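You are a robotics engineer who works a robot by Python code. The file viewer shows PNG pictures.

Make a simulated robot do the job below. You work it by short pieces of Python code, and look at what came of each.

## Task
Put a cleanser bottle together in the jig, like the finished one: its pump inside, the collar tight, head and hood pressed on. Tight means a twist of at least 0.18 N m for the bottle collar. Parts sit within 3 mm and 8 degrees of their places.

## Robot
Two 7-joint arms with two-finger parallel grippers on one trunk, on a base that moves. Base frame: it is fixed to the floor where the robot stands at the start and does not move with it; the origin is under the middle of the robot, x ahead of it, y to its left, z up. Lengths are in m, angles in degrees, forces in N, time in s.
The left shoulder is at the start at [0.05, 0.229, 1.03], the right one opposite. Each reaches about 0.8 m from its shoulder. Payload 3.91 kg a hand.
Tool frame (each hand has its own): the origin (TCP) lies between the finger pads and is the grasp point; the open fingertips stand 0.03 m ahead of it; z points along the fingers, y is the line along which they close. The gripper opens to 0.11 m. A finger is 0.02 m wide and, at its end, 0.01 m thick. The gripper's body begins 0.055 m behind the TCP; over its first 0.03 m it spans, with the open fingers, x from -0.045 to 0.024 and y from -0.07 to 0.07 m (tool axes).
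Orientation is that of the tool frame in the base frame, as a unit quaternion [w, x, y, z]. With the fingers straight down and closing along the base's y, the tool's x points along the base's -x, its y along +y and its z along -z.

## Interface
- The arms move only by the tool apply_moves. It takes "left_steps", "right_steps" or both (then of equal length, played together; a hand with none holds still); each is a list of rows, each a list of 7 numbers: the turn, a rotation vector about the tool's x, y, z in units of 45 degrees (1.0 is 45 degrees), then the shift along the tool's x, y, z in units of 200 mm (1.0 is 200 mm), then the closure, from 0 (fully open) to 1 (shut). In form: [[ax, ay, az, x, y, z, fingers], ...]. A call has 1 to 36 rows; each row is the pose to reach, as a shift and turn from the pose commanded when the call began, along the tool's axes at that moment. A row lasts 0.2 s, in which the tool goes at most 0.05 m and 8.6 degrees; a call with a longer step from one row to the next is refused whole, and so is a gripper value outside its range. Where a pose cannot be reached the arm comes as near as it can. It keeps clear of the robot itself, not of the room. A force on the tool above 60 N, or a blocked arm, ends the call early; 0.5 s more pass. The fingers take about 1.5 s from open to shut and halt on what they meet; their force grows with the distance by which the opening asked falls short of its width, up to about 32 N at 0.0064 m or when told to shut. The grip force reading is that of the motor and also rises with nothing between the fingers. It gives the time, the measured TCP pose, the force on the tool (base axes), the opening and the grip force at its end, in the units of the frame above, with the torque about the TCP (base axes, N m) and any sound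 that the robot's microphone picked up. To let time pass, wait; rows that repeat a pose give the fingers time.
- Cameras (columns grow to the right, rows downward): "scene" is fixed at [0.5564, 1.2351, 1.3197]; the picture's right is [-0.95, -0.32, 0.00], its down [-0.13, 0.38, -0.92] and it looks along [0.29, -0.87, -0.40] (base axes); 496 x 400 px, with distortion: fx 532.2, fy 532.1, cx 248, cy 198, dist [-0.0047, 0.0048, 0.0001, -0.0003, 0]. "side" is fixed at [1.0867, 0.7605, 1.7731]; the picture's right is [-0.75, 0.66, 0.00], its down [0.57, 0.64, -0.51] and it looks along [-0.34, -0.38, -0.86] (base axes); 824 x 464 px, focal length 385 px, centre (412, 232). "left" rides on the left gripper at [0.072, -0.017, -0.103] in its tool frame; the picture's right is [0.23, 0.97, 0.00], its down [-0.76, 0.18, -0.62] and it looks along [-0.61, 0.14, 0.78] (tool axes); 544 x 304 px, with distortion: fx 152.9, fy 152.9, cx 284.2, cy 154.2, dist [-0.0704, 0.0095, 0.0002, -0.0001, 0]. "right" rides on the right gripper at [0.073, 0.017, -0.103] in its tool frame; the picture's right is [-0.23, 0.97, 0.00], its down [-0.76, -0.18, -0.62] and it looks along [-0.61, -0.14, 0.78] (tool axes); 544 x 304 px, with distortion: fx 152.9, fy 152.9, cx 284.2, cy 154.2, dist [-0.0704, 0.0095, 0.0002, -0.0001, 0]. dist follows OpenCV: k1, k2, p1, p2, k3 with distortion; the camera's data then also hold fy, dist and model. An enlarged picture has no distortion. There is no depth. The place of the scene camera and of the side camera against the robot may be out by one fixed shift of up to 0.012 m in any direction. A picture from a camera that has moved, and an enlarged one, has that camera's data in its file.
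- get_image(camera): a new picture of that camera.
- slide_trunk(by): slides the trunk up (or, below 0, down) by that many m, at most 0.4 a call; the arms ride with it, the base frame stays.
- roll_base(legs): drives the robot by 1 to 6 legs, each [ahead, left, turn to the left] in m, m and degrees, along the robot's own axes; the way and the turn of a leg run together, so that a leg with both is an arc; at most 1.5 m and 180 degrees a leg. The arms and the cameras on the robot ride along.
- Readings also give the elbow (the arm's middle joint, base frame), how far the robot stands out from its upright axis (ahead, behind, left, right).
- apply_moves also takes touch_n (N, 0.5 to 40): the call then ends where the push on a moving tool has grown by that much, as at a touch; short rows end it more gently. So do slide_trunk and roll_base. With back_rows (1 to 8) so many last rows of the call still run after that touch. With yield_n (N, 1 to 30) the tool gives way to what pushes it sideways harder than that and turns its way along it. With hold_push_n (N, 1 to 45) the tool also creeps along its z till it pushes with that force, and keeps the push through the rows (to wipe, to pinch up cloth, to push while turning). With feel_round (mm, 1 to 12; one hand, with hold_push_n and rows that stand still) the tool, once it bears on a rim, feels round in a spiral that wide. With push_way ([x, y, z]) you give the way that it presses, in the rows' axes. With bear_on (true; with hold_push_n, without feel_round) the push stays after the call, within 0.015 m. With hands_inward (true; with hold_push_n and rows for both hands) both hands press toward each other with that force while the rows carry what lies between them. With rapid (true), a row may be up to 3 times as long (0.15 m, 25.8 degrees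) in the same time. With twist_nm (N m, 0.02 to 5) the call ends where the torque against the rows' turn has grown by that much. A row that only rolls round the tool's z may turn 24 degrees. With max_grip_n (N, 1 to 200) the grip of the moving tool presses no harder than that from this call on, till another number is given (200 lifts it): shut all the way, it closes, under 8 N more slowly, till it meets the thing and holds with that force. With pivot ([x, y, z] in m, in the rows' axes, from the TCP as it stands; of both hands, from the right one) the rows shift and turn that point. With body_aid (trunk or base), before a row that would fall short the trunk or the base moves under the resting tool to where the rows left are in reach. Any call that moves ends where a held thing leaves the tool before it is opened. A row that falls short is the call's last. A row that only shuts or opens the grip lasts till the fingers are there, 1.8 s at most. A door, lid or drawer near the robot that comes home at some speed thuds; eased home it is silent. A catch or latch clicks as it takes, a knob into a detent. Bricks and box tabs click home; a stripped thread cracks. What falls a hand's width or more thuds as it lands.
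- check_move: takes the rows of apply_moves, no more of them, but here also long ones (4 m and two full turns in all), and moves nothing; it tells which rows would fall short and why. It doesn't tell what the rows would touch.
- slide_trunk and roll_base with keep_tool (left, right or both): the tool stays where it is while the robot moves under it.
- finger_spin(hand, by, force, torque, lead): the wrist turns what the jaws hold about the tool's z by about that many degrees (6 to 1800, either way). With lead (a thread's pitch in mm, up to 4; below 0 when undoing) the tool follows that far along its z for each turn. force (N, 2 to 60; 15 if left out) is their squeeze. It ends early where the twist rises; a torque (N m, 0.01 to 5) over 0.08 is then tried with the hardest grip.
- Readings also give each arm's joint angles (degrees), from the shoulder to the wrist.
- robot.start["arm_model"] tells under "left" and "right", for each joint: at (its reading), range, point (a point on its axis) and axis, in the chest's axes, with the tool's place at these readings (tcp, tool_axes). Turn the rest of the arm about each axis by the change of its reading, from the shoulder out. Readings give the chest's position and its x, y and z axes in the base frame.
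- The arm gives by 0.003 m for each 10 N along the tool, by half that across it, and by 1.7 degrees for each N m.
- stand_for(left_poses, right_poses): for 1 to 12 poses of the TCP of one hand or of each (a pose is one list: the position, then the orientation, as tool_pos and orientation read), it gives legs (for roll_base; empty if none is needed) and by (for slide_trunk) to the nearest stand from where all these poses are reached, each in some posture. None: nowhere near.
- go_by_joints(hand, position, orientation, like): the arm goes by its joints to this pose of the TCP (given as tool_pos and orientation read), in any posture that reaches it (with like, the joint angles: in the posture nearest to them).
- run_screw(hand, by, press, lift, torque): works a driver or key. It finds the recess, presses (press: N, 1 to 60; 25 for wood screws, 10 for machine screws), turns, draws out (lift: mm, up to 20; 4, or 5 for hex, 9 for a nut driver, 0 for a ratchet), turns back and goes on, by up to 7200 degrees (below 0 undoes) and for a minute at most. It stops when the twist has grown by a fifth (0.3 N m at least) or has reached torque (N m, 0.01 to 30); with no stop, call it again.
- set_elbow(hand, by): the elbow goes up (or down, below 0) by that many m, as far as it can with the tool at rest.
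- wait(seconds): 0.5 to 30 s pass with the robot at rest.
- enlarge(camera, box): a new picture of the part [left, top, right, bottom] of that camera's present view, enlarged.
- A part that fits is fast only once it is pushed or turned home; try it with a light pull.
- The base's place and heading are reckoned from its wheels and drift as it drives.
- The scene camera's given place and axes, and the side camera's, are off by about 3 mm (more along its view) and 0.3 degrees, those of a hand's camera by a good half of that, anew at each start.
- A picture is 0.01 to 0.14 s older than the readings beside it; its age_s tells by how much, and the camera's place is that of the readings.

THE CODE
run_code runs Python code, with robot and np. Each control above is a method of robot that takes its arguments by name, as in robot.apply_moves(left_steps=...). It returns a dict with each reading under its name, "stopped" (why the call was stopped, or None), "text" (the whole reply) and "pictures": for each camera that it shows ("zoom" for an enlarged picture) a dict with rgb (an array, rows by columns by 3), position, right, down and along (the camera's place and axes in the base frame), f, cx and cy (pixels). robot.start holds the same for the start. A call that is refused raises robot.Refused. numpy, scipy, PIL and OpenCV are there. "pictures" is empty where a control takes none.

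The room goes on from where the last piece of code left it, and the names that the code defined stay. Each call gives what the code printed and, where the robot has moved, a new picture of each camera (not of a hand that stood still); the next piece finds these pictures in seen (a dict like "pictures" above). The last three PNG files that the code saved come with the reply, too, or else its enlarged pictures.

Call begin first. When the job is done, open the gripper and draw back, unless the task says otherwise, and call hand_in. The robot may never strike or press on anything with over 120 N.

Request:
begin()

```text
The code runs in /workdir/runs/start0.
clock: 0.0
left_tool_pos: [0.4413, 0.3404, 1.0739]
left_orientation: [0.001, 0.001, 1.0, 0.0]
left_wrist_force: [-0.4, -0.7, -0.3]
left_wrist_torque: [-0.04, -0.01, 0.03]
left_width: 0.11
left_finger_force: 0.0
left_joint angles: [-24.5, 135.5, 35.2, 86.8, 130.4, -93.7, 21.9]
left_elbow: [0.1597, 0.4406, 1.2311]
right_tool_pos: [0.4094, -0.0768, 1.063]
right_orientation: [0.0, 0.0, 1.0, 0.0]
right_wrist_force: [-0.1, 0.5, -0.1]
right_wrist_torque: [0.01, -0.02, 0.0]
right_width: 0.11
right_finger_force: 0.0
right_joint angles: [106.6, 23.1, -69.6, 92.7, -71.8, 115.2, -103.5]
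right_elbow: [0.3299, -0.3314, 1.1209]
trunk travel left (down, up): [-0.25, 0.253]
robot x, y, heading: [-0.0026, 0.0021, -0.0]
stands out: [0.488, 0.295, 0.51, 0.401]
chest position: [-0.0007, 0.0005, 1.0301]
chest axes: [[1.0, 0.0, 0.0], [0.0, 1.0, 0.0], [0.0, 0.0, 1.0]]
at 0 s; pictures: scene, right, left, side
```

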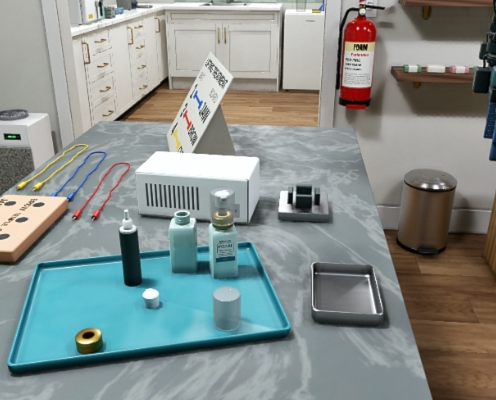

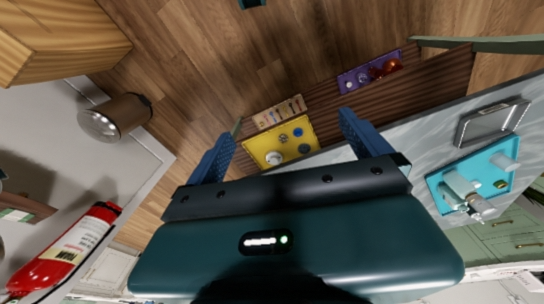

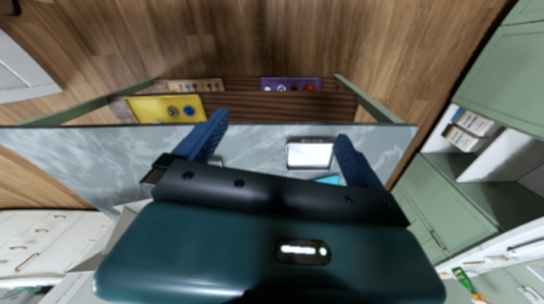

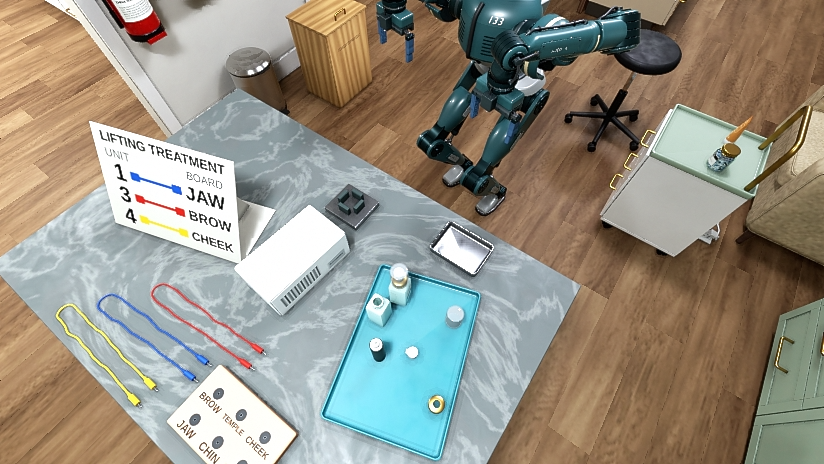

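```python
import json
print(robot.start.keys())
print(json.dumps(robot.start['arm_model'])[:3000])
for k,v in robot.start['pictures'].items(): print(k, {kk:vv for kk,vv in v.items() if kk!='rgb'})
r=robot.enlarge(camera='scene', box=[100,175,260,305])
r=robot.enlarge(camera='scene', box=[260,165,350,235])
r=robot.enlarge(camera='side', box=[320,240,490,430])
```

```text
dict_keys(['stopped', 'text', 'clock', 'left_tool_pos', 'left_orientation', 'left_wrist_force', 'left_wrist_torque', 'left_width', 'left_finger_force', 'left_joint angles', 'left_elbow', 'right_tool_pos', 'right_orientation', 'right_wrist_force', 'right_wrist_torque', 'right_width', 'right_finger_force', 'right_joint angles', 'right_elbow', 'trunk travel left (down, up)', 'robot x, y, heading', 'stands out', 'chest position', 'chest axes', 'pictures', 'arm_model'])
{"left": {"at": [-24.49, 135.52, 35.16, 86.81, 130.36, -93.66, 21.88], "range": [[-66.0, 170.0], [-23.0, 147.0], [-147.0, 147.0], [2.0, 144.0], [-164.0, 164.0], [-115.0, 115.0], [-172.0, 172.0]], "point": [[0.05, 0.1646, 0.0], [0.05, 0.229, 0.0], [0.0775, 0.2942, 0.0604], [0.1599, 0.438, 0.2018], [0.2537, 0.4168, 0.2209], [0.4427, 0.3411, 0.2341], [0.4427, 0.3411, 0.1791]], "axis": [[0.0, -1.0, 0.0], [0.91, 0.0, -0.4146], [-0.2958, -0.7007, -0.6493], [0.2865, 0.5833, -0.76], [-0.9263, 0.3712, -0.0643], [-0.372, -0.9283, -0.0006], [-0.0005, -0.0004, 1.0]], "slides": [false, false, false, false, false, false, false], "tcp": [0.4428, 0.3411, 0.0441], "tool_axes": [[-1.0, -0.0008, -0.0005], [-0.0008, 1.0, 0.0004], [0.0005, 0.0004, -1.0]]}, "right": {"at": [106.58, 23.1, -69.65, 92.75, -71.77, 115.16, -103.47], "range": [[-66.0, 170.0], [-23.0, 147.0], [-147.0, 147.0], [2.0, 144.0], [-164.0, 164.0], [-115.0, 115.0], [-172.0, 172.0]], "point": [[0.05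, -0.1646, 0.0], [0.05, -0.229, 0.0], [0.132, -0.2655, 0.0244], [0.3283, -0.3334, 0.0901], [0.3664, -0.2559, 0.1366], [0.4094, -0.0763, 0.2234], [0.4094, -0.0763, 0.1684]], "axis": [[0.0, -1.0, 0.0], [0.2854, 0.0, -0.9584], [0.8816, -0.3924, 0.2625], [-0.3983, -0.3199, 0.8597], [0.2108, 0.8802, 0.4252], [-0.9725, 0.2329, 0.0], [0.0, 0.0, -1.0]], "slides": [false, false, false, false, false, false, false], "tcp": [0.4095, -0.0763, 0.0334], "tool_axes": [[-1.0, 0.0, 0.0], [0.0, 1.0, 0.0], [0.0, 0.0, -1.0]]}}
scene {'position': array([0.5564, 1.2351, 1.3197]), 'right': array([-0.9478, -0.3189,  0.    ]), 'down': array([-0.1279,  0.3801, -0.9161]), 'along': array([ 0.2921, -0.8682, -0.401 ]), 'f': 532.2, 'cx': 248.0, 'cy': 198.0, 'fy': 532.1, 'dist': array([-0.0047,  0.0048,  0.0001, -0.0003,  0.    ]), 'model': 'radial', 'age_s': 0.071}
right {'position': array([ 0.3368, -0.0571,  1.1658]), 'right': array([ 0.2269,  0.9739, -0.    ]), 'down': array([ 0.7626, -0.1777,  0.622 ]), 'along': array([ 0.6058, -0.1412, -0.783 ]), 'f': 152.9, 'cx': 284.2, 'cy': 154.2, 'fy': 152.9, 'dist': array([-0.0704,  0.0095,  0.0002, -0.0001,  0.    ]), 'model': 'radial', 'age_s': 0.034}
left {'position': array([0.3719, 0.3249, 1.1773]), 'right': array([-0.2278,  0.9738, -0.0013]), 'down': array([0.7614, 0.179 , 0.6231]), 'along': array([ 0.607 ,  0.141 , -0.7822]), 'f': 152.9, 'cx': 284.2, 'cy': 154.2, 'fy': 152.9, 'dist': array([-0.0704,  0.0095,  0.0002, -0.0001,  0.    ]), 'model': 'radial', 'age_s': 0.029}
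side {'position': array([1.0867, 0.7605, 1.7731]), 'right': array([-0.749 ,  0.6626,  0.    ]), 'down': array([ 0.5701,  0.6445, -0.5095]), 'along': array([-0.3376, -0.3816, -0.8605]), 'f': 385.4, 'cx': 412.0, 'cy': 232.0, 'age_s': 0.096}
at 0 s; pictures: 002_zoom.png, 003_zoom.png, 004_zoom.png
```

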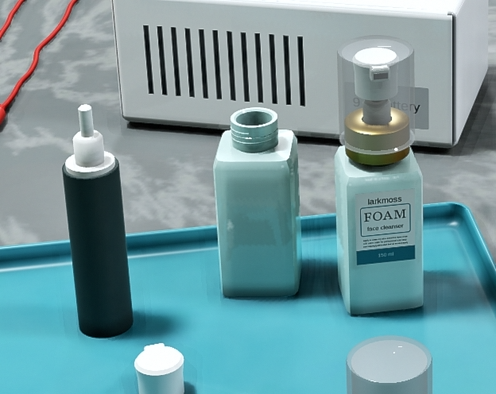

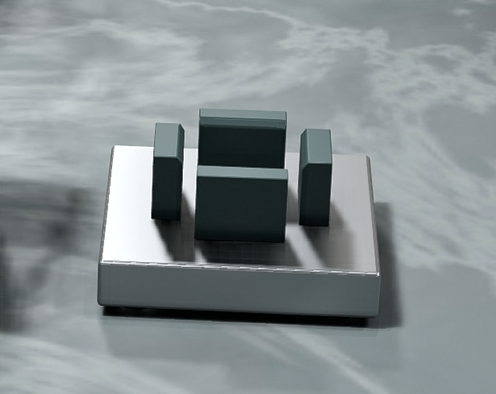

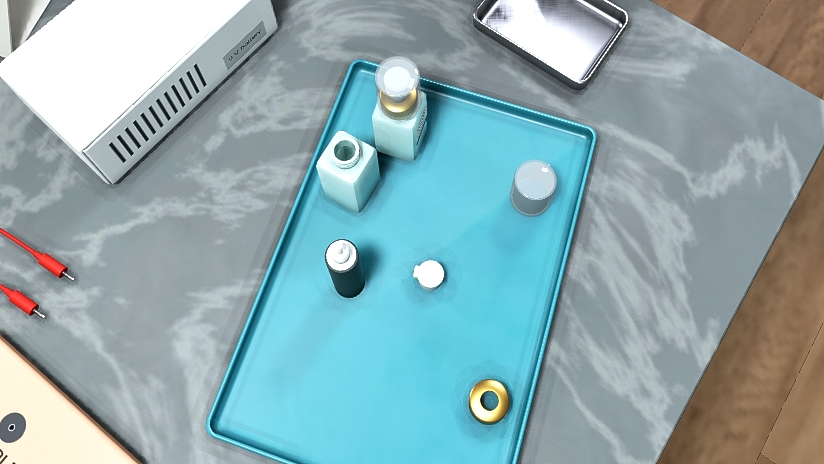

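```python
import cv2
from PIL import Image
Z={}
def zoom(cam,box,name=None):
    r=robot.enlarge(camera=cam, box=box); p=r['pictures']['zoom']
    if name: Z[name]=p
    return p
p=zoom('scene',[185,180,265,245],'s_fin_top')
print({k:v for k,v in p.items() if k!='rgb'}, p['rgb'].shape)
zoom('scene',[90,200,170,265],'s_pump')
zoom('scene',[130,270,250,340],'s_head')
```

```text
{'position': array([0.5564, 1.2351, 1.3197]), 'right': array([-0.9478, -0.3189,  0.    ]), 'down': array([-0.1279,  0.3801, -0.9161]), 'along': array([ 0.2921, -0.8682, -0.401 ]), 'f': 3226.3, 'cx': 387.3, 'cy': 109.3, 'age_s': 0.071} (394, 496, 3)
at 0 s; pictures: 005_zoom.png, 006_zoom.png, 007_zoom.png
```

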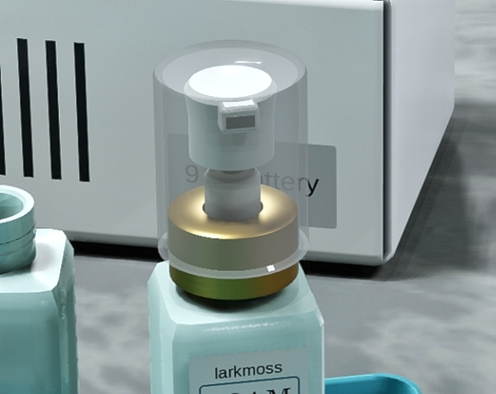

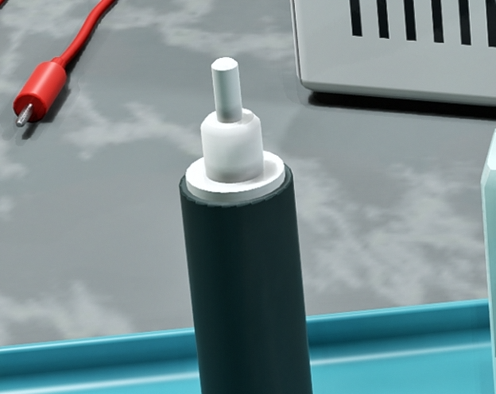

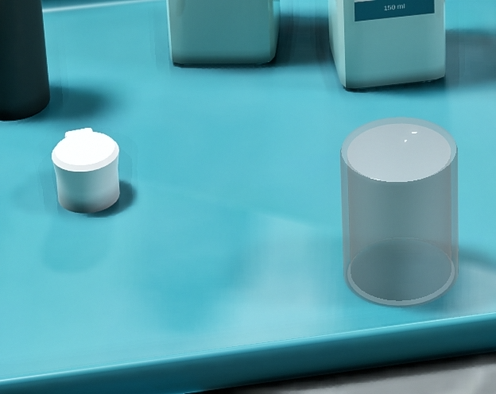

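```python
zoom('scene',[50,305,130,370],'s_collar')
zoom('side',[345,250,445,335],'d_bottles')
zoom('side',[310,175,400,240],'d_jig')
```

```text
at 0 s; pictures: 008_zoom.png, 009_zoom.png, 010_zoom.png
```

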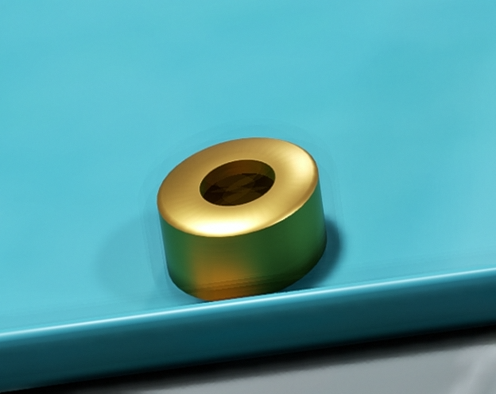

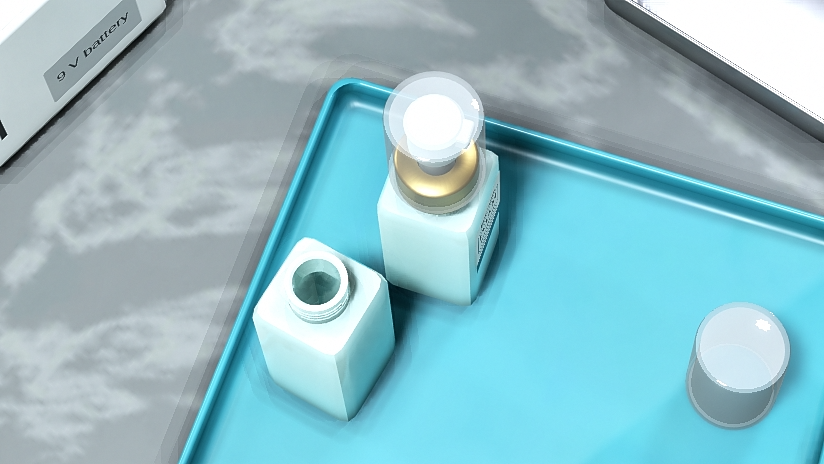

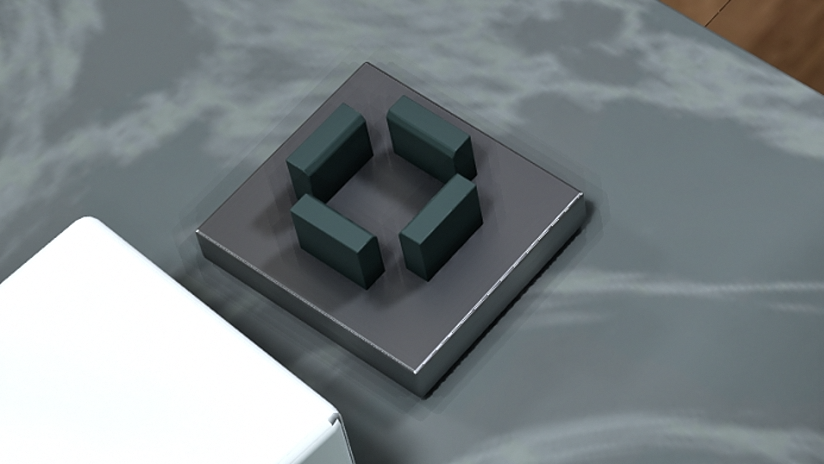

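```python
zoom('side',[355,320,435,370],'d_pump')
zoom('side',[400,380,470,425],'d_collar')
zoom('side',[420,290,490,335],'d_hood')
```

```text
at 0 s; pictures: 011_zoom.png, 012_zoom.png, 013_zoom.png
```

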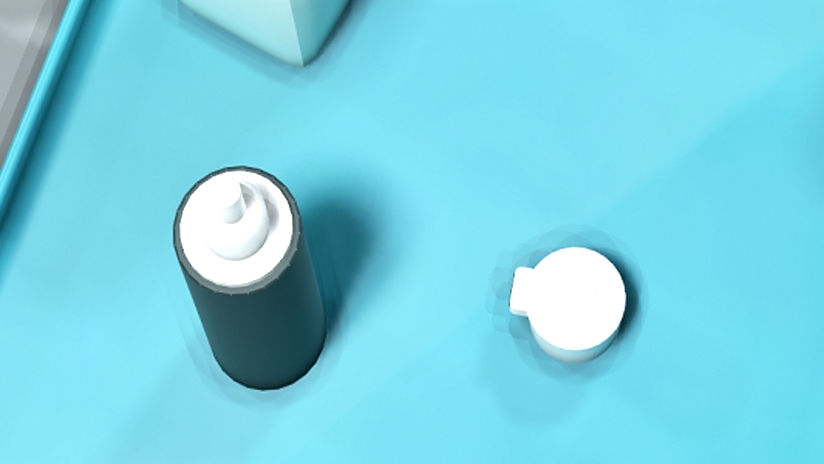

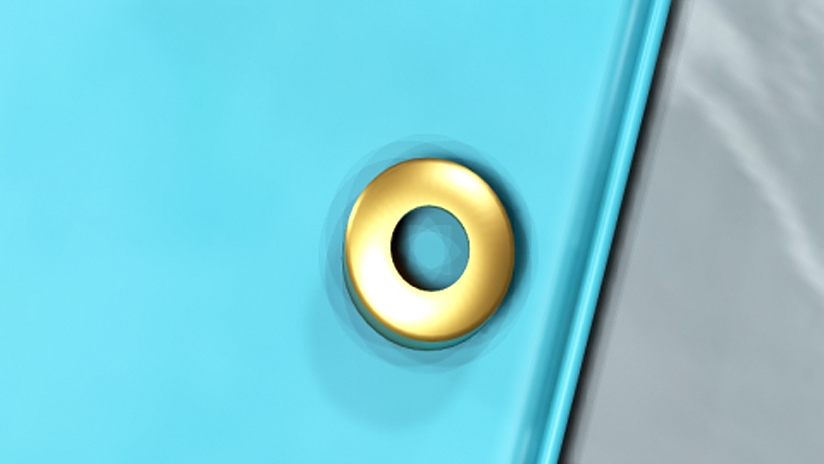

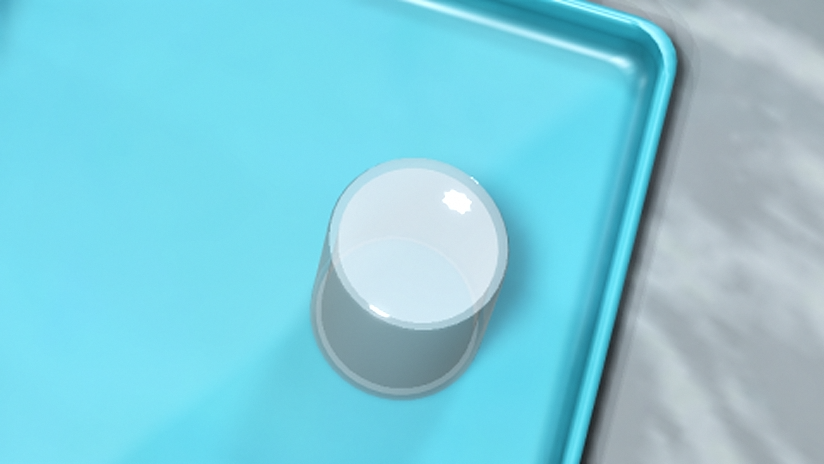

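```python
from scipy.spatial.transform import Rotation as R
def ray(p,u,v):
    x=(u-p['cx'])/p['f']; y=(v-p['cy'])/p.get('fy',p['f'])
    if 'dist' in p and p['dist'] is not None:
        K=np.eye(3); q=cv2.undistortPointsIter(np.array([[[x,y]]],float),K,np.array(p['dist'],float),None,None,(cv2.TERM_CRITERIA_COUNT|cv2.TERM_CRITERIA_EPS,100,1e-10)); x,y=q[0,0]
    d=np.array(p['along'])+x*np.array(p['right'])+y*np.array(p['down'])
    return np.array(p['position'],float), d/np.linalg.norm(d)
def tri(*obs):
    A=np.zeros((3,3)); b=np.zeros(3); rs=[]
    for p,u,v in obs:
        o,d=ray(p,u,v); M=np.eye(3)-np.outer(d,d); A+=M; b+=M@o; rs.append((o,d))
    X=np.linalg.solve(A,b)
    return X.round(4), [round(float(np.linalg.norm(np.cross(X-o,d))),4) for o,d in rs]
def onz(p,u,v,z):
    o,d=ray(p,u,v); return o+d*(z-o[2])/d[2]
def proj(p,X):
    X=np.atleast_2d(X)-np.array(p['position'])
    c=np.stack([X@np.array(p['right']),X@np.array(p['down']),X@np.array(p['along'])],1)
    x=c[:,0]/c[:,2]; y=c[:,1]/c[:,2]
    if 'dist' in p and p['dist'] is not None:
        k1,k2,p1,p2,k3=p['dist']; r2=x*x+y*y; s=1+k1*r2+k2*r2**2+k3*r2**3
        x,y=x*s+2*p1*x*y+p2*(r2+2*x*x), y*s+p1*(r2+2*y*y)+2*p2*x*y
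    return np.stack([p['cx']+p['f']*x,p['cy']+p.get('fy',p['f'])*y],1)
Z['s_jig']=zoom('scene',[260,165,350,235]); Z['s_bot']=zoom('scene',[160,200,240,280]); Z['s_b3']=zoom('scene',[100,175,260,305])
print('pump tip',tri((Z['s_pump'],224,63),(Z['d_pump'],227,194)))
print('pump flange top',tri((Z['s_pump'],235,174),(Z['d_pump'],237,226)))
print('head top',tri((Z['s_head'],85,150),(Z['d_pump'],576,298)))
print('hood top',tri((Z['s_head'],399,149),(Z['d_hood'],418,243)))
print('hood bottom',tri((Z['s_head'],401,271),(Z['d_hood'],400,318)))
print('collar top',tri((Z['s_collar'],238,183),(Z['d_collar'],430,248)))
print('bottle top',tri((Z['s_b3'],254,118),(Z['d_bottles'],319,279)))
print('fin hood top',tri((Z['s_fin_top'],230,70),(Z['d_bottles'],434,117)))
print('fin head top',tri((Z['s_fin_top'],230,83),(Z['d_bottles'],434,121)))
for n,a,b in [('jig far-left',(113,146),(196,232)),('jig far r',(368,156),(366,62)),('jig near l',(100,263),(416,373)),('jig near r',(379,274),(583,194))]:
    print(n,tri((Z['s_jig'],*a),(Z['d_jig'],*b)))
```

```text
pump tip (array([1.0009, 0.5448, 0.949 ]), [0.0001, 0.0001])
pump flange top (array([1.0008, 0.5438, 0.915 ]), [0.0007, 0.0007])
head top (array([0.9381, 0.5949, 0.8316]), [0.0004, 0.0004])
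hood top (array([0.8038, 0.6008, 0.8644]), [0.0002, 0.0002])
hood bottom (array([0.8037, 0.6019, 0.8107]), [0.0001, 0.0001])
collar top (array([0.9735, 0.7165, 0.8302]), [0.0007, 0.0007])
bottle top (array([0.9356, 0.4699, 0.9191]), [0.0008, 0.0008])
fin hood top (array([0.8627, 0.4625, 0.9684]), [0.0, 0.0])
fin head top (array([0.8628, 0.4625, 0.9644]), [0.0, 0.0])
jig far-left (array([0.8541, 0.1082, 0.8295]), [0.0001, 0.0001])
jig far r (array([0.7481, 0.0834, 0.8292]), [0.0, 0.0])
jig near l (array([0.8275, 0.2231, 0.8292]), [0.0004, 0.0004])
jig near r (array([0.7217, 0.1992, 0.8293]), [0.0001, 0.0001])
at 0 s; pictures: 014_zoom.png, 015_zoom.png, 016_zoom.png
```

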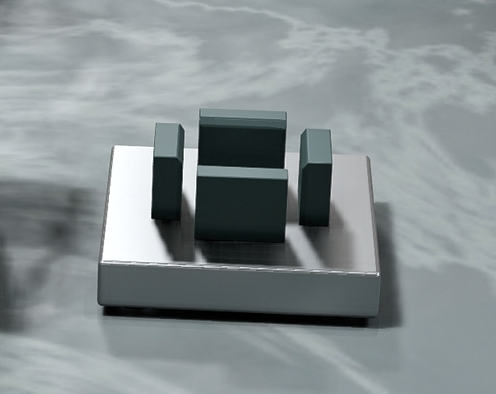

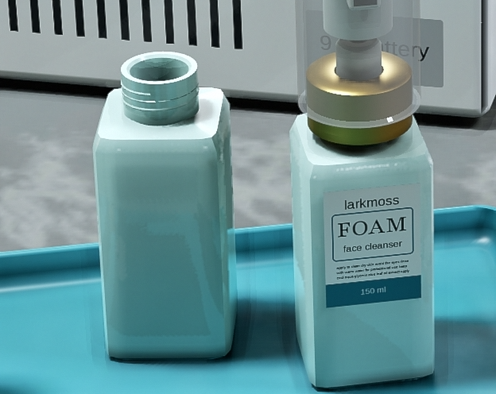

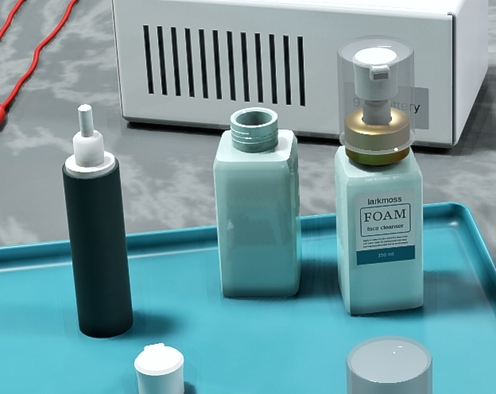

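```python
S=robot.start['pictures']
np.set_printoptions(precision=4,suppress=True)
for n,uv in [('tc1',(580,285)),('tc2',(237,89)),('tc3',(0,257)),('edge',(487,463))]:
    print(n,onz(S['side'],*uv,0.805))
print('box',tri((S['scene'],137,171),(S['side'],279,297)),tri((S['scene'],247,180),(S['side'],346,232)),tri((S['scene'],259,157),(S['side'],310,206)),tri((S['scene'],156,152),(S['side'],235,269)))
for n,uv in [('mt',(430,246)),('mt',(450,222)),('mt',(494,246)),('mt',(474,275))]:
    print(n,onz(S['side'],*uv,0.83))
for n,uv in [('tray',(381,265)),('tray',(480,291)),('tray',(440,459)),('tray',(321,415))]:
    print(n,onz(S['side'],*uv,0.825))
def big(p,box,s,name):
    im=Image.fromarray(p['rgb']).crop(box); im=im.resize((im.width*s,im.height*s),Image.BICUBIC); im.save(name)
big(Z['d_jig'],(260,70,520,310),4,'a.png')
big(Z['s_jig'],(130,90,360,260),4,'b.png')
Z['d_b']=zoom('side',[355,285,405,335])
Image.fromarray(Z['d_b']['rgb']).save('c.png')
```

```text
tc1 [0.4774 0.7562 0.805 ]
tc2 [ 0.7853 -0.5683  0.805 ]
tc3 [ 1.6285 -0.3751  0.805 ]
edge [0.9691 0.8715 0.805 ]
box (array([1.1061, 0.3155, 0.9257]), [0.0056, 0.0056]) (array([0.8807, 0.2693, 0.9157]), [0.003, 0.003]) (array([0.9009, 0.1372, 0.9173]), [0.0018, 0.0018]) (array([1.1441, 0.1713, 0.9148]), [0.0004, 0.0004])
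mt [0.7092 0.4094 0.83  ]
mt [0.6123 0.3899 0.83  ]
mt [0.5757 0.5275 0.83  ]
mt [0.6811 0.5517 0.83  ]
tray [0.847  0.3623 0.825 ]
tray [0.7003 0.5928 0.825 ]
tray [1.0408 0.7982 0.825 ]
tray [1.1813 0.561  0.825 ]
at 0 s; pictures: a.png, b.png, c.png
```

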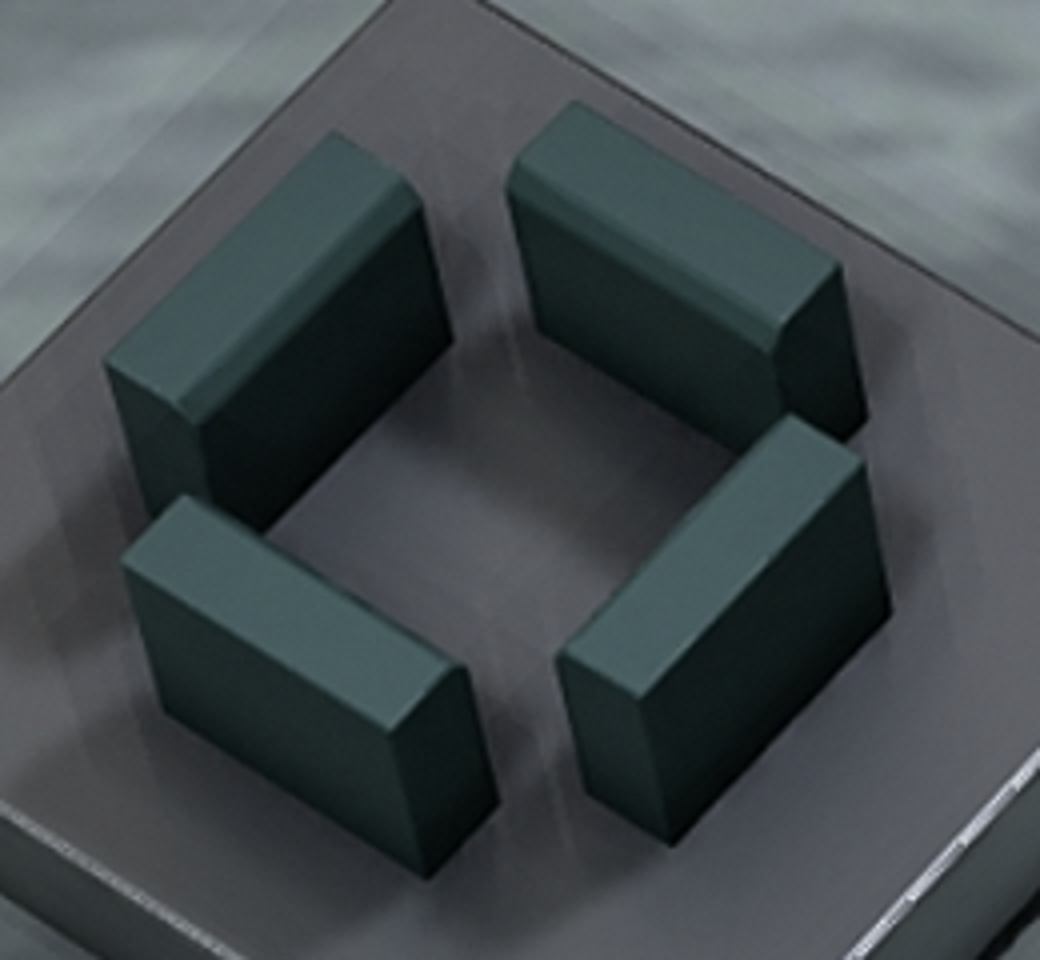

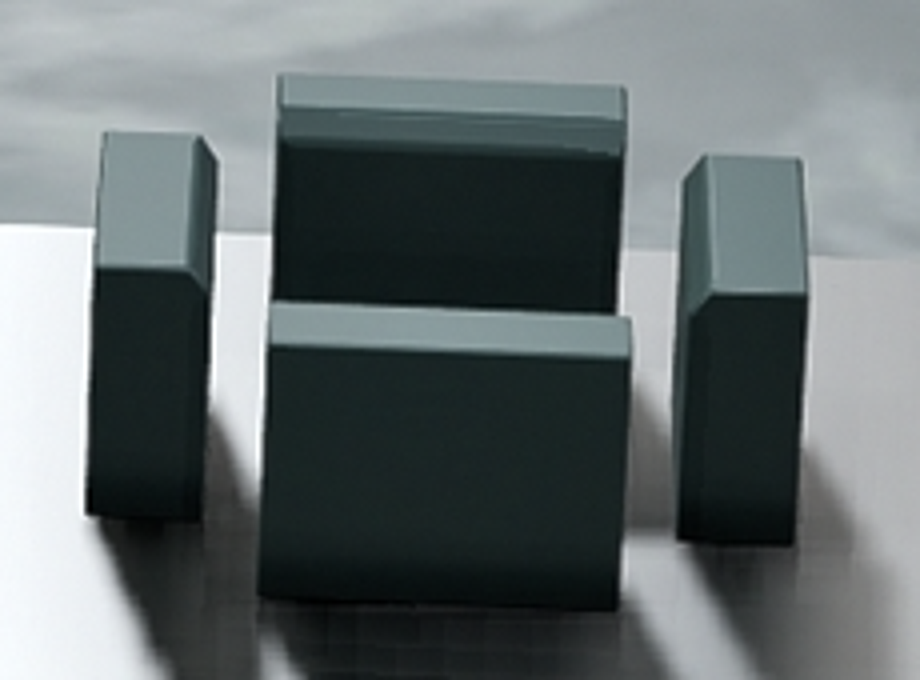

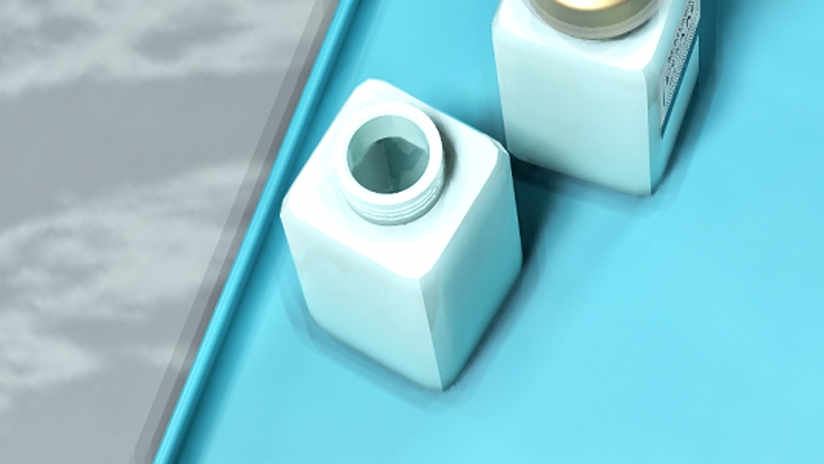

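```python
def A(u,v): return (Z['d_jig'],260+u/4-.5,70+v/4-.5)
def B(u,v): return (Z['s_jig'],130+u/4-.5,90+v/4-.5)
W={}
for n,a,b in [('-y+x',(105,360),(277,74)),('-y-x',(333,130),(626,87)),('+y+x',(640,700),(269,346)),('+y-x',(864,461),(632,360)),('+x-y',(122,560),(104,132)),('+x+y',(390,733),(95,267)),('-x-y',(575,100),(802,159)),('-x+y',(842,265),(808,294)),
  ('b+x+y o',(428,880),(86,515)),('b+x+y i',(499,803),(201,521)),('b+y+x o',(671,847),(258,596)),('b+y-x o',(892,613),(618,610))]:
    W[n]=tri(A(*a),B(*b)); print(n,W[n])
P=np.array([W[k][0] for k in list(W)[:8]]); c=P.mean(0); print(c)
ex=(W['-y+x'][0]-W['-y-x'][0]+W['+y+x'][0]-W['+y-x'][0]); print(np.degrees(np.arctan2(ex[1],ex[0])))
ex=(W['+x-y'][0]+W['+x+y'][0]-W['-x-y'][0]-W['-x+y'][0]); print(np.degrees(np.arctan2(ex[1],ex[0])),np.linalg.norm(ex)/2)
ey=(W['+y+x'][0]+W['+y-x'][0]-W['-y+x'][0]-W['-y-x'][0]); print(np.degrees(np.arctan2(ey[1],ey[0]))-90,np.linalg.norm(ey)/2)
print('wall thick',np.linalg.norm(W['b+x+y o'][0]-W['b+x+y i'][0]))
for uv in [(443,391),(522,262),(310,315)]: print(onz(Z['d_b'],*uv,0.811))
for uv in [(420,279),(508,152),(281,212),(369,80)]: print(onz(Z['d_b'],*uv,0.900))
print(tri((Z['s_bot'],159,68),(Z['d_b'],388,154)))
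for uv in [(110,358),(216,360),(232,348)]: print(onz(Z['s_bot'],*uv,0.811))
for uv in [(314,388),(434,374)]: print('fin',onz(Z['s_bot'],*uv,0.811))
for uv in [(511,155),(651,195),(701,100)]: print('fin',onz(Z['d_b'],*uv,0.811))
```

```text
-y+x (array([0.8134, 0.123 , 0.8583]), [0.0004, 0.0004])
-y-x (array([0.7783, 0.1145, 0.858 ]), [0.0002, 0.0002])
+y+x (array([0.7974, 0.1919, 0.8577]), [0.0001, 0.0001])
+y-x (array([0.7626, 0.1836, 0.8576]), [0.0001, 0.0001])
+x-y (array([0.8266, 0.1442, 0.8582]), [0.0003, 0.0003])
+x+y (array([0.8186, 0.1787, 0.858 ]), [0.0001, 0.0001])
-x-y (array([0.757 , 0.1278, 0.8579]), [0.0001, 0.0001])
-x+y (array([0.7493, 0.163 , 0.8581]), [0.0, 0.0])
b+x+y o (array([0.8186, 0.1786, 0.8307]), [0.0002, 0.0002])
b+x+y i (array([0.8074, 0.1756, 0.8303]), [0.0002, 0.0002])
b+y+x o (array([0.7975, 0.1916, 0.8304]), [0.0002, 0.0002])
b+y-x o (array([0.7627, 0.1837, 0.8304]), [0.0001, 0.0001])
[0.7879 0.1533 0.858 ]
13.514332786557969
13.012691169712236 0.07128053731559549
12.936990438431977 0.07079881708051343
wall thick 0.011601724009818529
[0.949  0.4954 0.811 ]
[0.9095 0.4818 0.811 ]
[0.963  0.4546 0.811 ]
[0.9479 0.4939 0.9   ]
[0.9098 0.4828 0.9   ]
[0.9633 0.4569 0.9   ]
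[0.9243 0.4439 0.9   ]
(array([0.9366, 0.4693, 0.9186]), [0.0001, 0.0001])
[0.9498 0.4961 0.811 ]
[0.9124 0.4849 0.811 ]
[0.9102 0.4754 0.811 ]
fin [0.8713 0.4911 0.811 ]
fin [0.8336 0.4685 0.811 ]
fin [0.8918 0.4558 0.811 ]
fin [0.8699 0.4909 0.811 ]
fin [0.8407 0.479  0.811 ]
at 0 s; pictures: none, as the robot has not moved
```

```python
Z['d_rob']=zoom('side',[370,0,650,230])
Z['l_sh']=zoom('left',[40,40,440,200])
Z['r_sh']=zoom('right',[150,0,480,190])
def Qd(yaw,tilt=0):
    # fingers down, closing axis y turned by yaw; tilt>0 leans fingertips forward (away from robot)
    return R.from_euler('z',yaw,degrees=True)*R.from_euler('y',180-tilt,degrees=True)
def wq(r):
    x,y,z,w=r.as_quat(); return [float(w),float(x),float(y),float(z)]
def pose(p,r): return [float(a) for a in p]+wq(r)
pts=[(0.9366,0.4693,0.90),(1.001,0.544,0.93),(1.001,0.544,1.06),(0.938,0.595,0.84),(0.8037,0.601,0.86),(0.9735,0.7165,0.84),(0.7879,0.1533,0.92),(0.7879,0.1533,1.08)]
r=robot.stand_for(left_poses=[pose(p,Qd(13)) for p in pts]); print(r['text'])
r=robot.stand_for(left_poses=[pose(p,Qd(13)) for p in pts[:6]]); print(r['text'])
```

```text
legs: [[0.225, 0.45, 0.0], [0.0, 0.0, -60.0]]
by: 0.1
legs: [[0.225, 0.45, 0.0], [0.0, 0.0, -60.0]]
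by: 0.1
at 0 s; pictures: scene, side, 018_zoom.png, 019_zoom.png, 020_zoom.png
```

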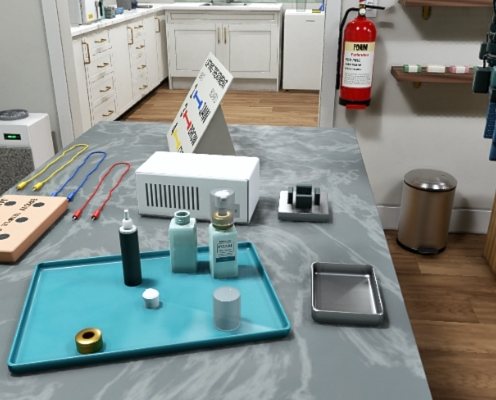

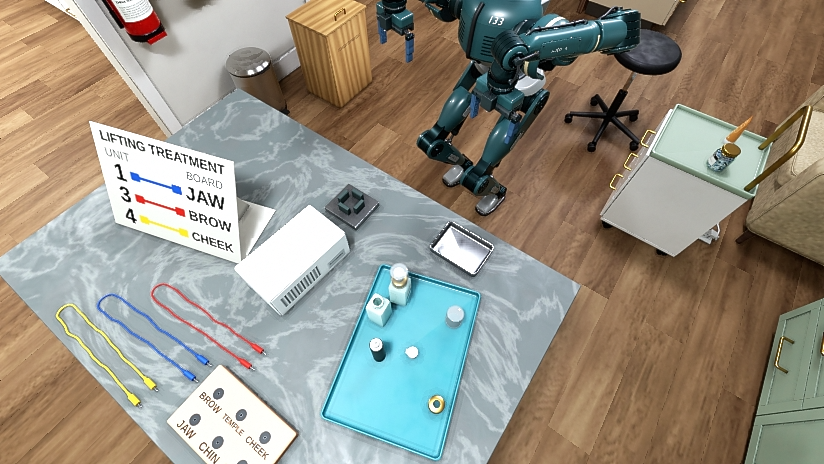

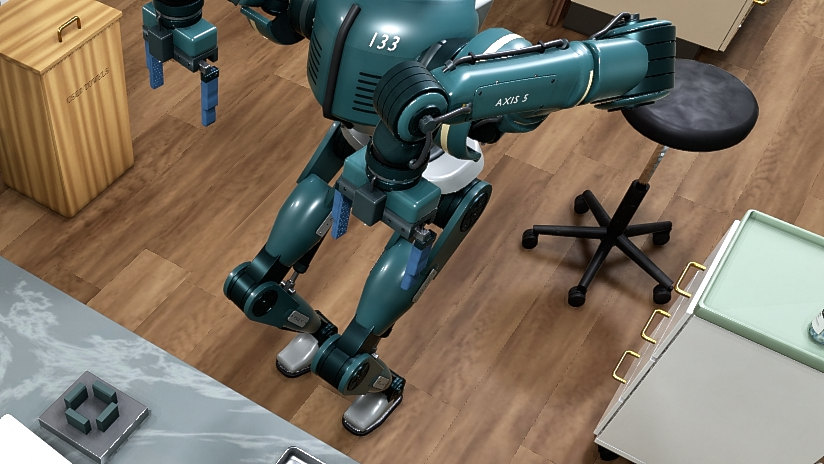

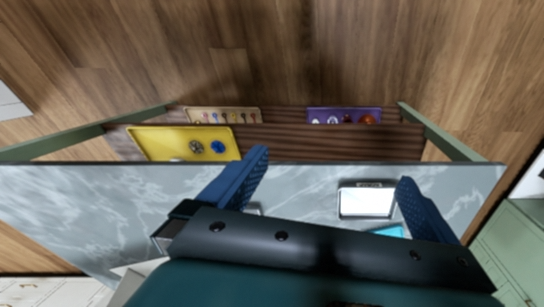

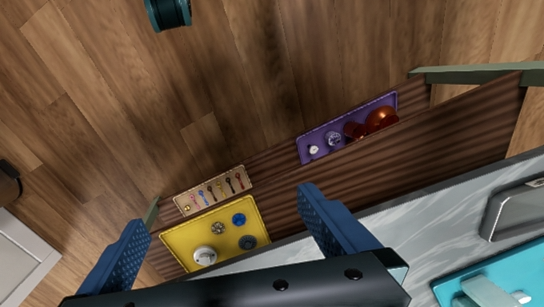

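```python
TH=np.radians(13.1); n_=np.array([np.cos(TH),np.sin(TH),0]); t_=np.array([-np.sin(TH),np.cos(TH),0])
def uv(p): p=np.array(p,float); return np.array([p@n_-0.6364,p@t_,p[2]]).round(4)
for n,a,b in [('yellow FR',(231,127),(252,196)),('yellow FL',(126,127),(160,234)),('purple FL',(306,108),(296,139)),('purple FR',(382,108),(397,90)),('upper shelf R',(424,124),(521,71)),('leg foot',(398,102),(410,71))]:
    X,e=tri((Z['l_sh'],*a),(Z['r_sh'],*b)); print(n,X,e,uv(X))
# knees: ray intersect y planes
for n,uv_,y in [('Lknee',(322,372),0.12),('Rknee',(233,290),-0.12),('Lfoot',(350,428),0.12),('Rfoot',(283,372),-0.12),('chest',(325,105),0.0)]:
    o,d=ray(Z['d_rob'],*uv_); print(n,o+d*(y-o[1])/d[1], onz(Z['d_rob'],*uv_,0.02))
for n,uv_ in [('cart wheel',(607,253)),('cart',(665,251)),('stool',(590,148)),('stool',(567,119)),('cab',(745,460))]:
    X=onz(S['side'],*uv_,0.0); print(n,X,uv(X))
```

```text
yellow FR [ 0.6752 -0.0182  0.453 ] [0.0006, 0.0006] [ 0.0171 -0.1708  0.453 ]
yellow FL [ 0.7503 -0.3901  0.4696] [0.0063, 0.0063] [ 0.006  -0.55    0.4696]
purple FL [0.6156 0.2218 0.1272] [0.0039, 0.0039] [0.0135 0.0765 0.1272]
purple FR [0.5289 0.6118 0.1144] [0.002, 0.002] [0.0174 0.476  0.1144]
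upper shelf R [0.4968 0.7003 0.4456] [0.0002, 0.0002] [0.0062 0.5695 0.4456]
leg foot [ 0.4944  0.7209 -0.0014] [0.0033, 0.0033] [ 0.0085  0.5901 -0.0014]
Lknee [0.1994 0.12   0.3901] [-0.0381 -0.0514  0.02  ]
Rknee [ 0.2527 -0.12    0.4969] [-0.059 -0.449  0.02 ]
Lfoot [ 0.021   0.12   -0.0134] [0.041 0.132 0.02 ]
Rfoot [ 0.0497 -0.12    0.0289] [ 0.0445 -0.1245  0.02  ]
chest [0.1681 0.     0.968 ] [-0.9136 -0.8956  0.02  ]
cart wheel [-0.2817  0.7381  0.    ] [-0.7435  0.7827  0.    ]
cart [-0.5174  0.931   0.    ] [-0.9293  1.024   0.    ]
stool [-0.8244  0.2494  0.    ] [-1.3828  0.4297  0.    ]
stool [-0.923   0.0023  0.    ] [-1.5348  0.2114  0.    ]
cab [0.0986 1.6337 0.    ] [-0.1701  1.5688  0.    ]
at 0 s; pictures: none, as the robot has not moved
```

```python
r=robot.slide_trunk(by=0.11); print(r['text'])
r=robot.roll_base(legs=[[0,0,-57]]); print(r['text'])
Z['d_rob']=zoom('side',[370,0,650,230])
```

```text
clock: 1.9
left_tool_pos: [0.444, 0.3424, 1.1829]
left_orientation: [0.001, 0.0, 1.0, 0.0]
left_wrist_force: [0.0, -1.6, 0.2]
left_wrist_torque: [0.02, 0.0, 0.02]
left_width: 0.11
left_finger_force: 0.2
left_joint angles: [-24.6, 135.4, 35.1, 86.9, 130.3, -93.5, 22.0]
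left_elbow: [0.16, 0.4365, 1.3404]
right_tool_pos: [0.4093, -0.0761, 1.173]
right_orientation: [0.0, 0.0, 1.0, 0.0]
right_wrist_force: [-0.4, -0.5, -0.3]
right_wrist_torque: [0.0, -0.02, 0.01]
right_width: 0.11
right_finger_force: 0.2
right_joint angles: [106.4, 23.2, -69.6, 92.9, -71.9, 115.1, -103.4]
right_elbow: [0.3284, -0.3326, 1.2322]
trunk travel left (down, up): [-0.36, 0.143]
robot x, y, heading: [-0.0026, 0.0021, -0.0]
stands out: [0.488, 0.295, 0.511, 0.401]
chest position: [0.0012, 0.0002, 1.1395]
chest axes: [[1.0, 0.0, -0.0001], [0.0, 1.0, 0.0], [0.0001, 0.0, 1.0]]
clock: 4.9
left_tool_pos: [0.5277, -0.184, 1.1834]
left_orientation: [0.0, 0.475, 0.88, -0.001]
left_wrist_force: [-0.6, 0.2, -0.2]
left_wrist_torque: [-0.02, 0.02, 0.02]
left_width: 0.11
left_finger_force: 0.1
left_joint angles: [-24.6, 135.5, 35.2, 86.9, 130.3, -93.6, 21.9]
left_elbow: [0.4554, 0.1091, 1.3414]
right_tool_pos: [0.1605, -0.3852, 1.1727]
right_orientation: [-0.001, 0.476, 0.879, 0.0]
right_wrist_force: [0.2, 0.1, -0.9]
right_wrist_torque: [-0.02, 0.05, 0.0]
right_width: 0.11
right_finger_force: 0.0
right_joint angles: [106.4, 23.1, -69.5, 92.9, -71.9, 115.2, -103.4]
right_elbow: [-0.0991, -0.4595, 1.2302]
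trunk travel left (down, up): [-0.36, 0.143]
robot x, y, heading: [-0.0005, -0.0033, -56.7]
stands out: [0.488, 0.295, 0.511, 0.401]
chest position: [0.0013, 0.0004, 1.1395]
chest axes: [[0.547, -0.8372, 0.0001], [0.8372, 0.547, -0.0002], [0.0002, 0.0002, 1.0]]
at 5 s; pictures: scene, right, left, side, 026_zoom.png
```

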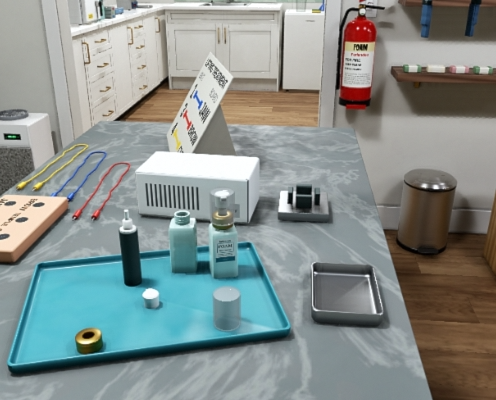

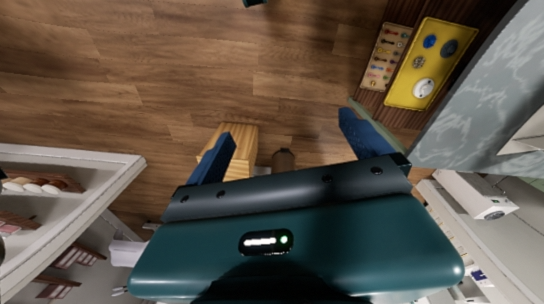

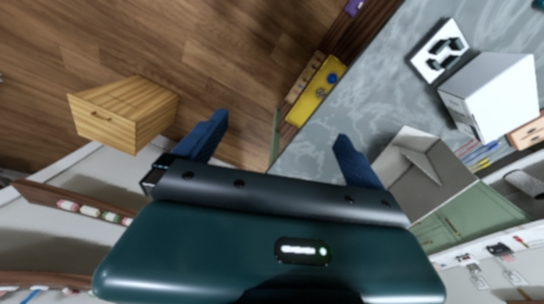

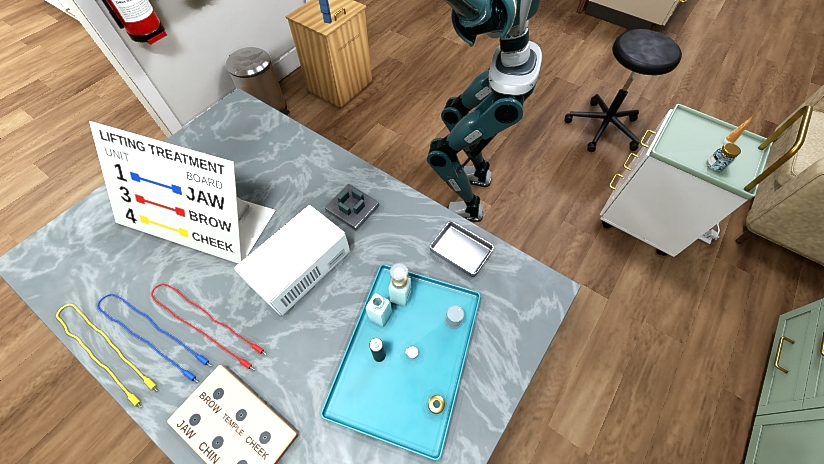

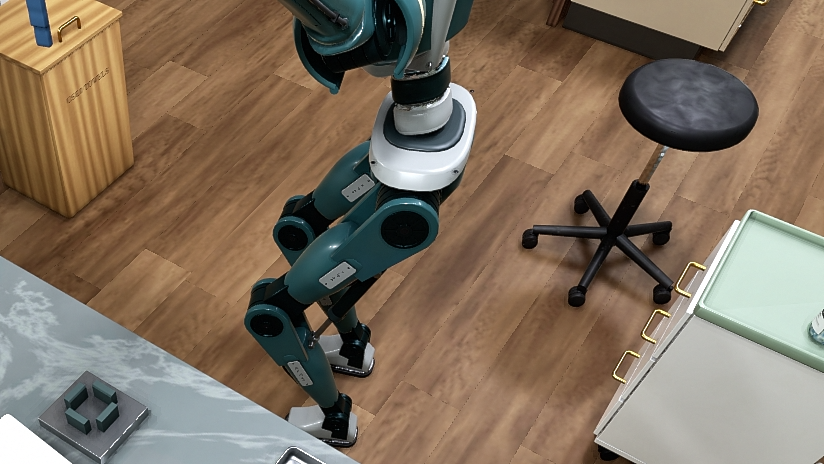

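```python
h=np.radians(-56.7); fx=np.array([np.cos(h),np.sin(h),0]); fy=np.array([-np.sin(h),np.cos(h),0])
for n,q in [('knee c',(264,323)),('knee front',(244,318)),('hip',(405,228))]:
  for yy in (0.16,0.19,0.22):
    o,d=ray(Z['d_rob'],*q); X=o+d*(yy-o@fy)/(d@fy); print(n,yy,X@fx,X[2],'du',X@n_)
def xy(u,v): return (u+0.6364)*n_+v*t_
tgt=xy(-0.36,0.32); d=tgt-np.array([-0.0005,-0.0033,0]); print(tgt,d@fx,d@fy)
r=robot.roll_base(legs=[[float(d@fx),float(d@fy),0]]); print(r['text'])
Z['d_rob']=zoom('side',[450,100,730,330])
```

```text
knee c 0.16 0.16134949156134606 0.42769084089267406 du 0.20587257248699087
knee c 0.19 0.15619361777102386 0.4623126853198196 du 0.2322470492357155
knee c 0.22 0.15103774398070188 0.49693452974696495 du 0.2586215259844404
knee front 0.16 0.20805424468321151 0.43060424345180337 du 0.2219996396246423
knee front 0.19 0.20169650253511323 0.4651511163585953 du 0.2479591133939935
knee front 0.22 0.19533876038701486 0.4996979892653872 du 0.2739185871633448
hip 0.16 -0.0869970283981704 0.7638443726844417 du 0.12011896641741616
hip 0.19 -0.0857621217185823 0.7898158707076337 du 0.14870016815259587
hip 0.22 -0.08452721503899434 0.8157873687308257 du 0.17728136988777551
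[0.1967 0.3743 0.    ] -0.20736099796337917 0.3721245741503503
clock: 8.9
left_tool_pos: [0.7301, 0.1979, 1.1839]
left_orientation: [0.0, 0.473, 0.881, 0.0]
left_wrist_force: [-0.5, 0.2, 0.5]
left_wrist_torque: [0.03, 0.03, 0.01]
left_width: 0.11
left_finger_force: 0.1
left_joint angles: [-24.6, 135.5, 35.2, 86.9, 130.3, -93.6, 21.9]
left_elbow: [0.6559, 0.4883, 1.3425]
right_tool_pos: [0.3662, -0.0037, 1.1728]
right_orientation: [0.0, 0.474, 0.881, 0.0]
right_wrist_force: [0.5, -1.0, -0.4]
right_wrist_torque: [0.04, 0.01, -0.01]
right_width: 0.11
right_finger_force: 0.1
right_joint angles: [106.4, 23.1, -69.6, 92.8, -71.9, 115.2, -103.4]
right_elbow: [0.1092, -0.0771, 1.2283]
trunk travel left (down, up): [-0.36, 0.143]
robot x, y, heading: [0.2015, 0.3765, -56.5]
stands out: [0.488, 0.295, 0.51, 0.401]
chest position: [0.2036, 0.3786, 1.1394]
chest axes: [[0.552, -0.8338, -0.0003], [0.8338, 0.552, 0.0003], [-0.0001, -0.0005, 1.0]]
at 9 s; pictures: scene, right, left, side, 029_zoom.png
```

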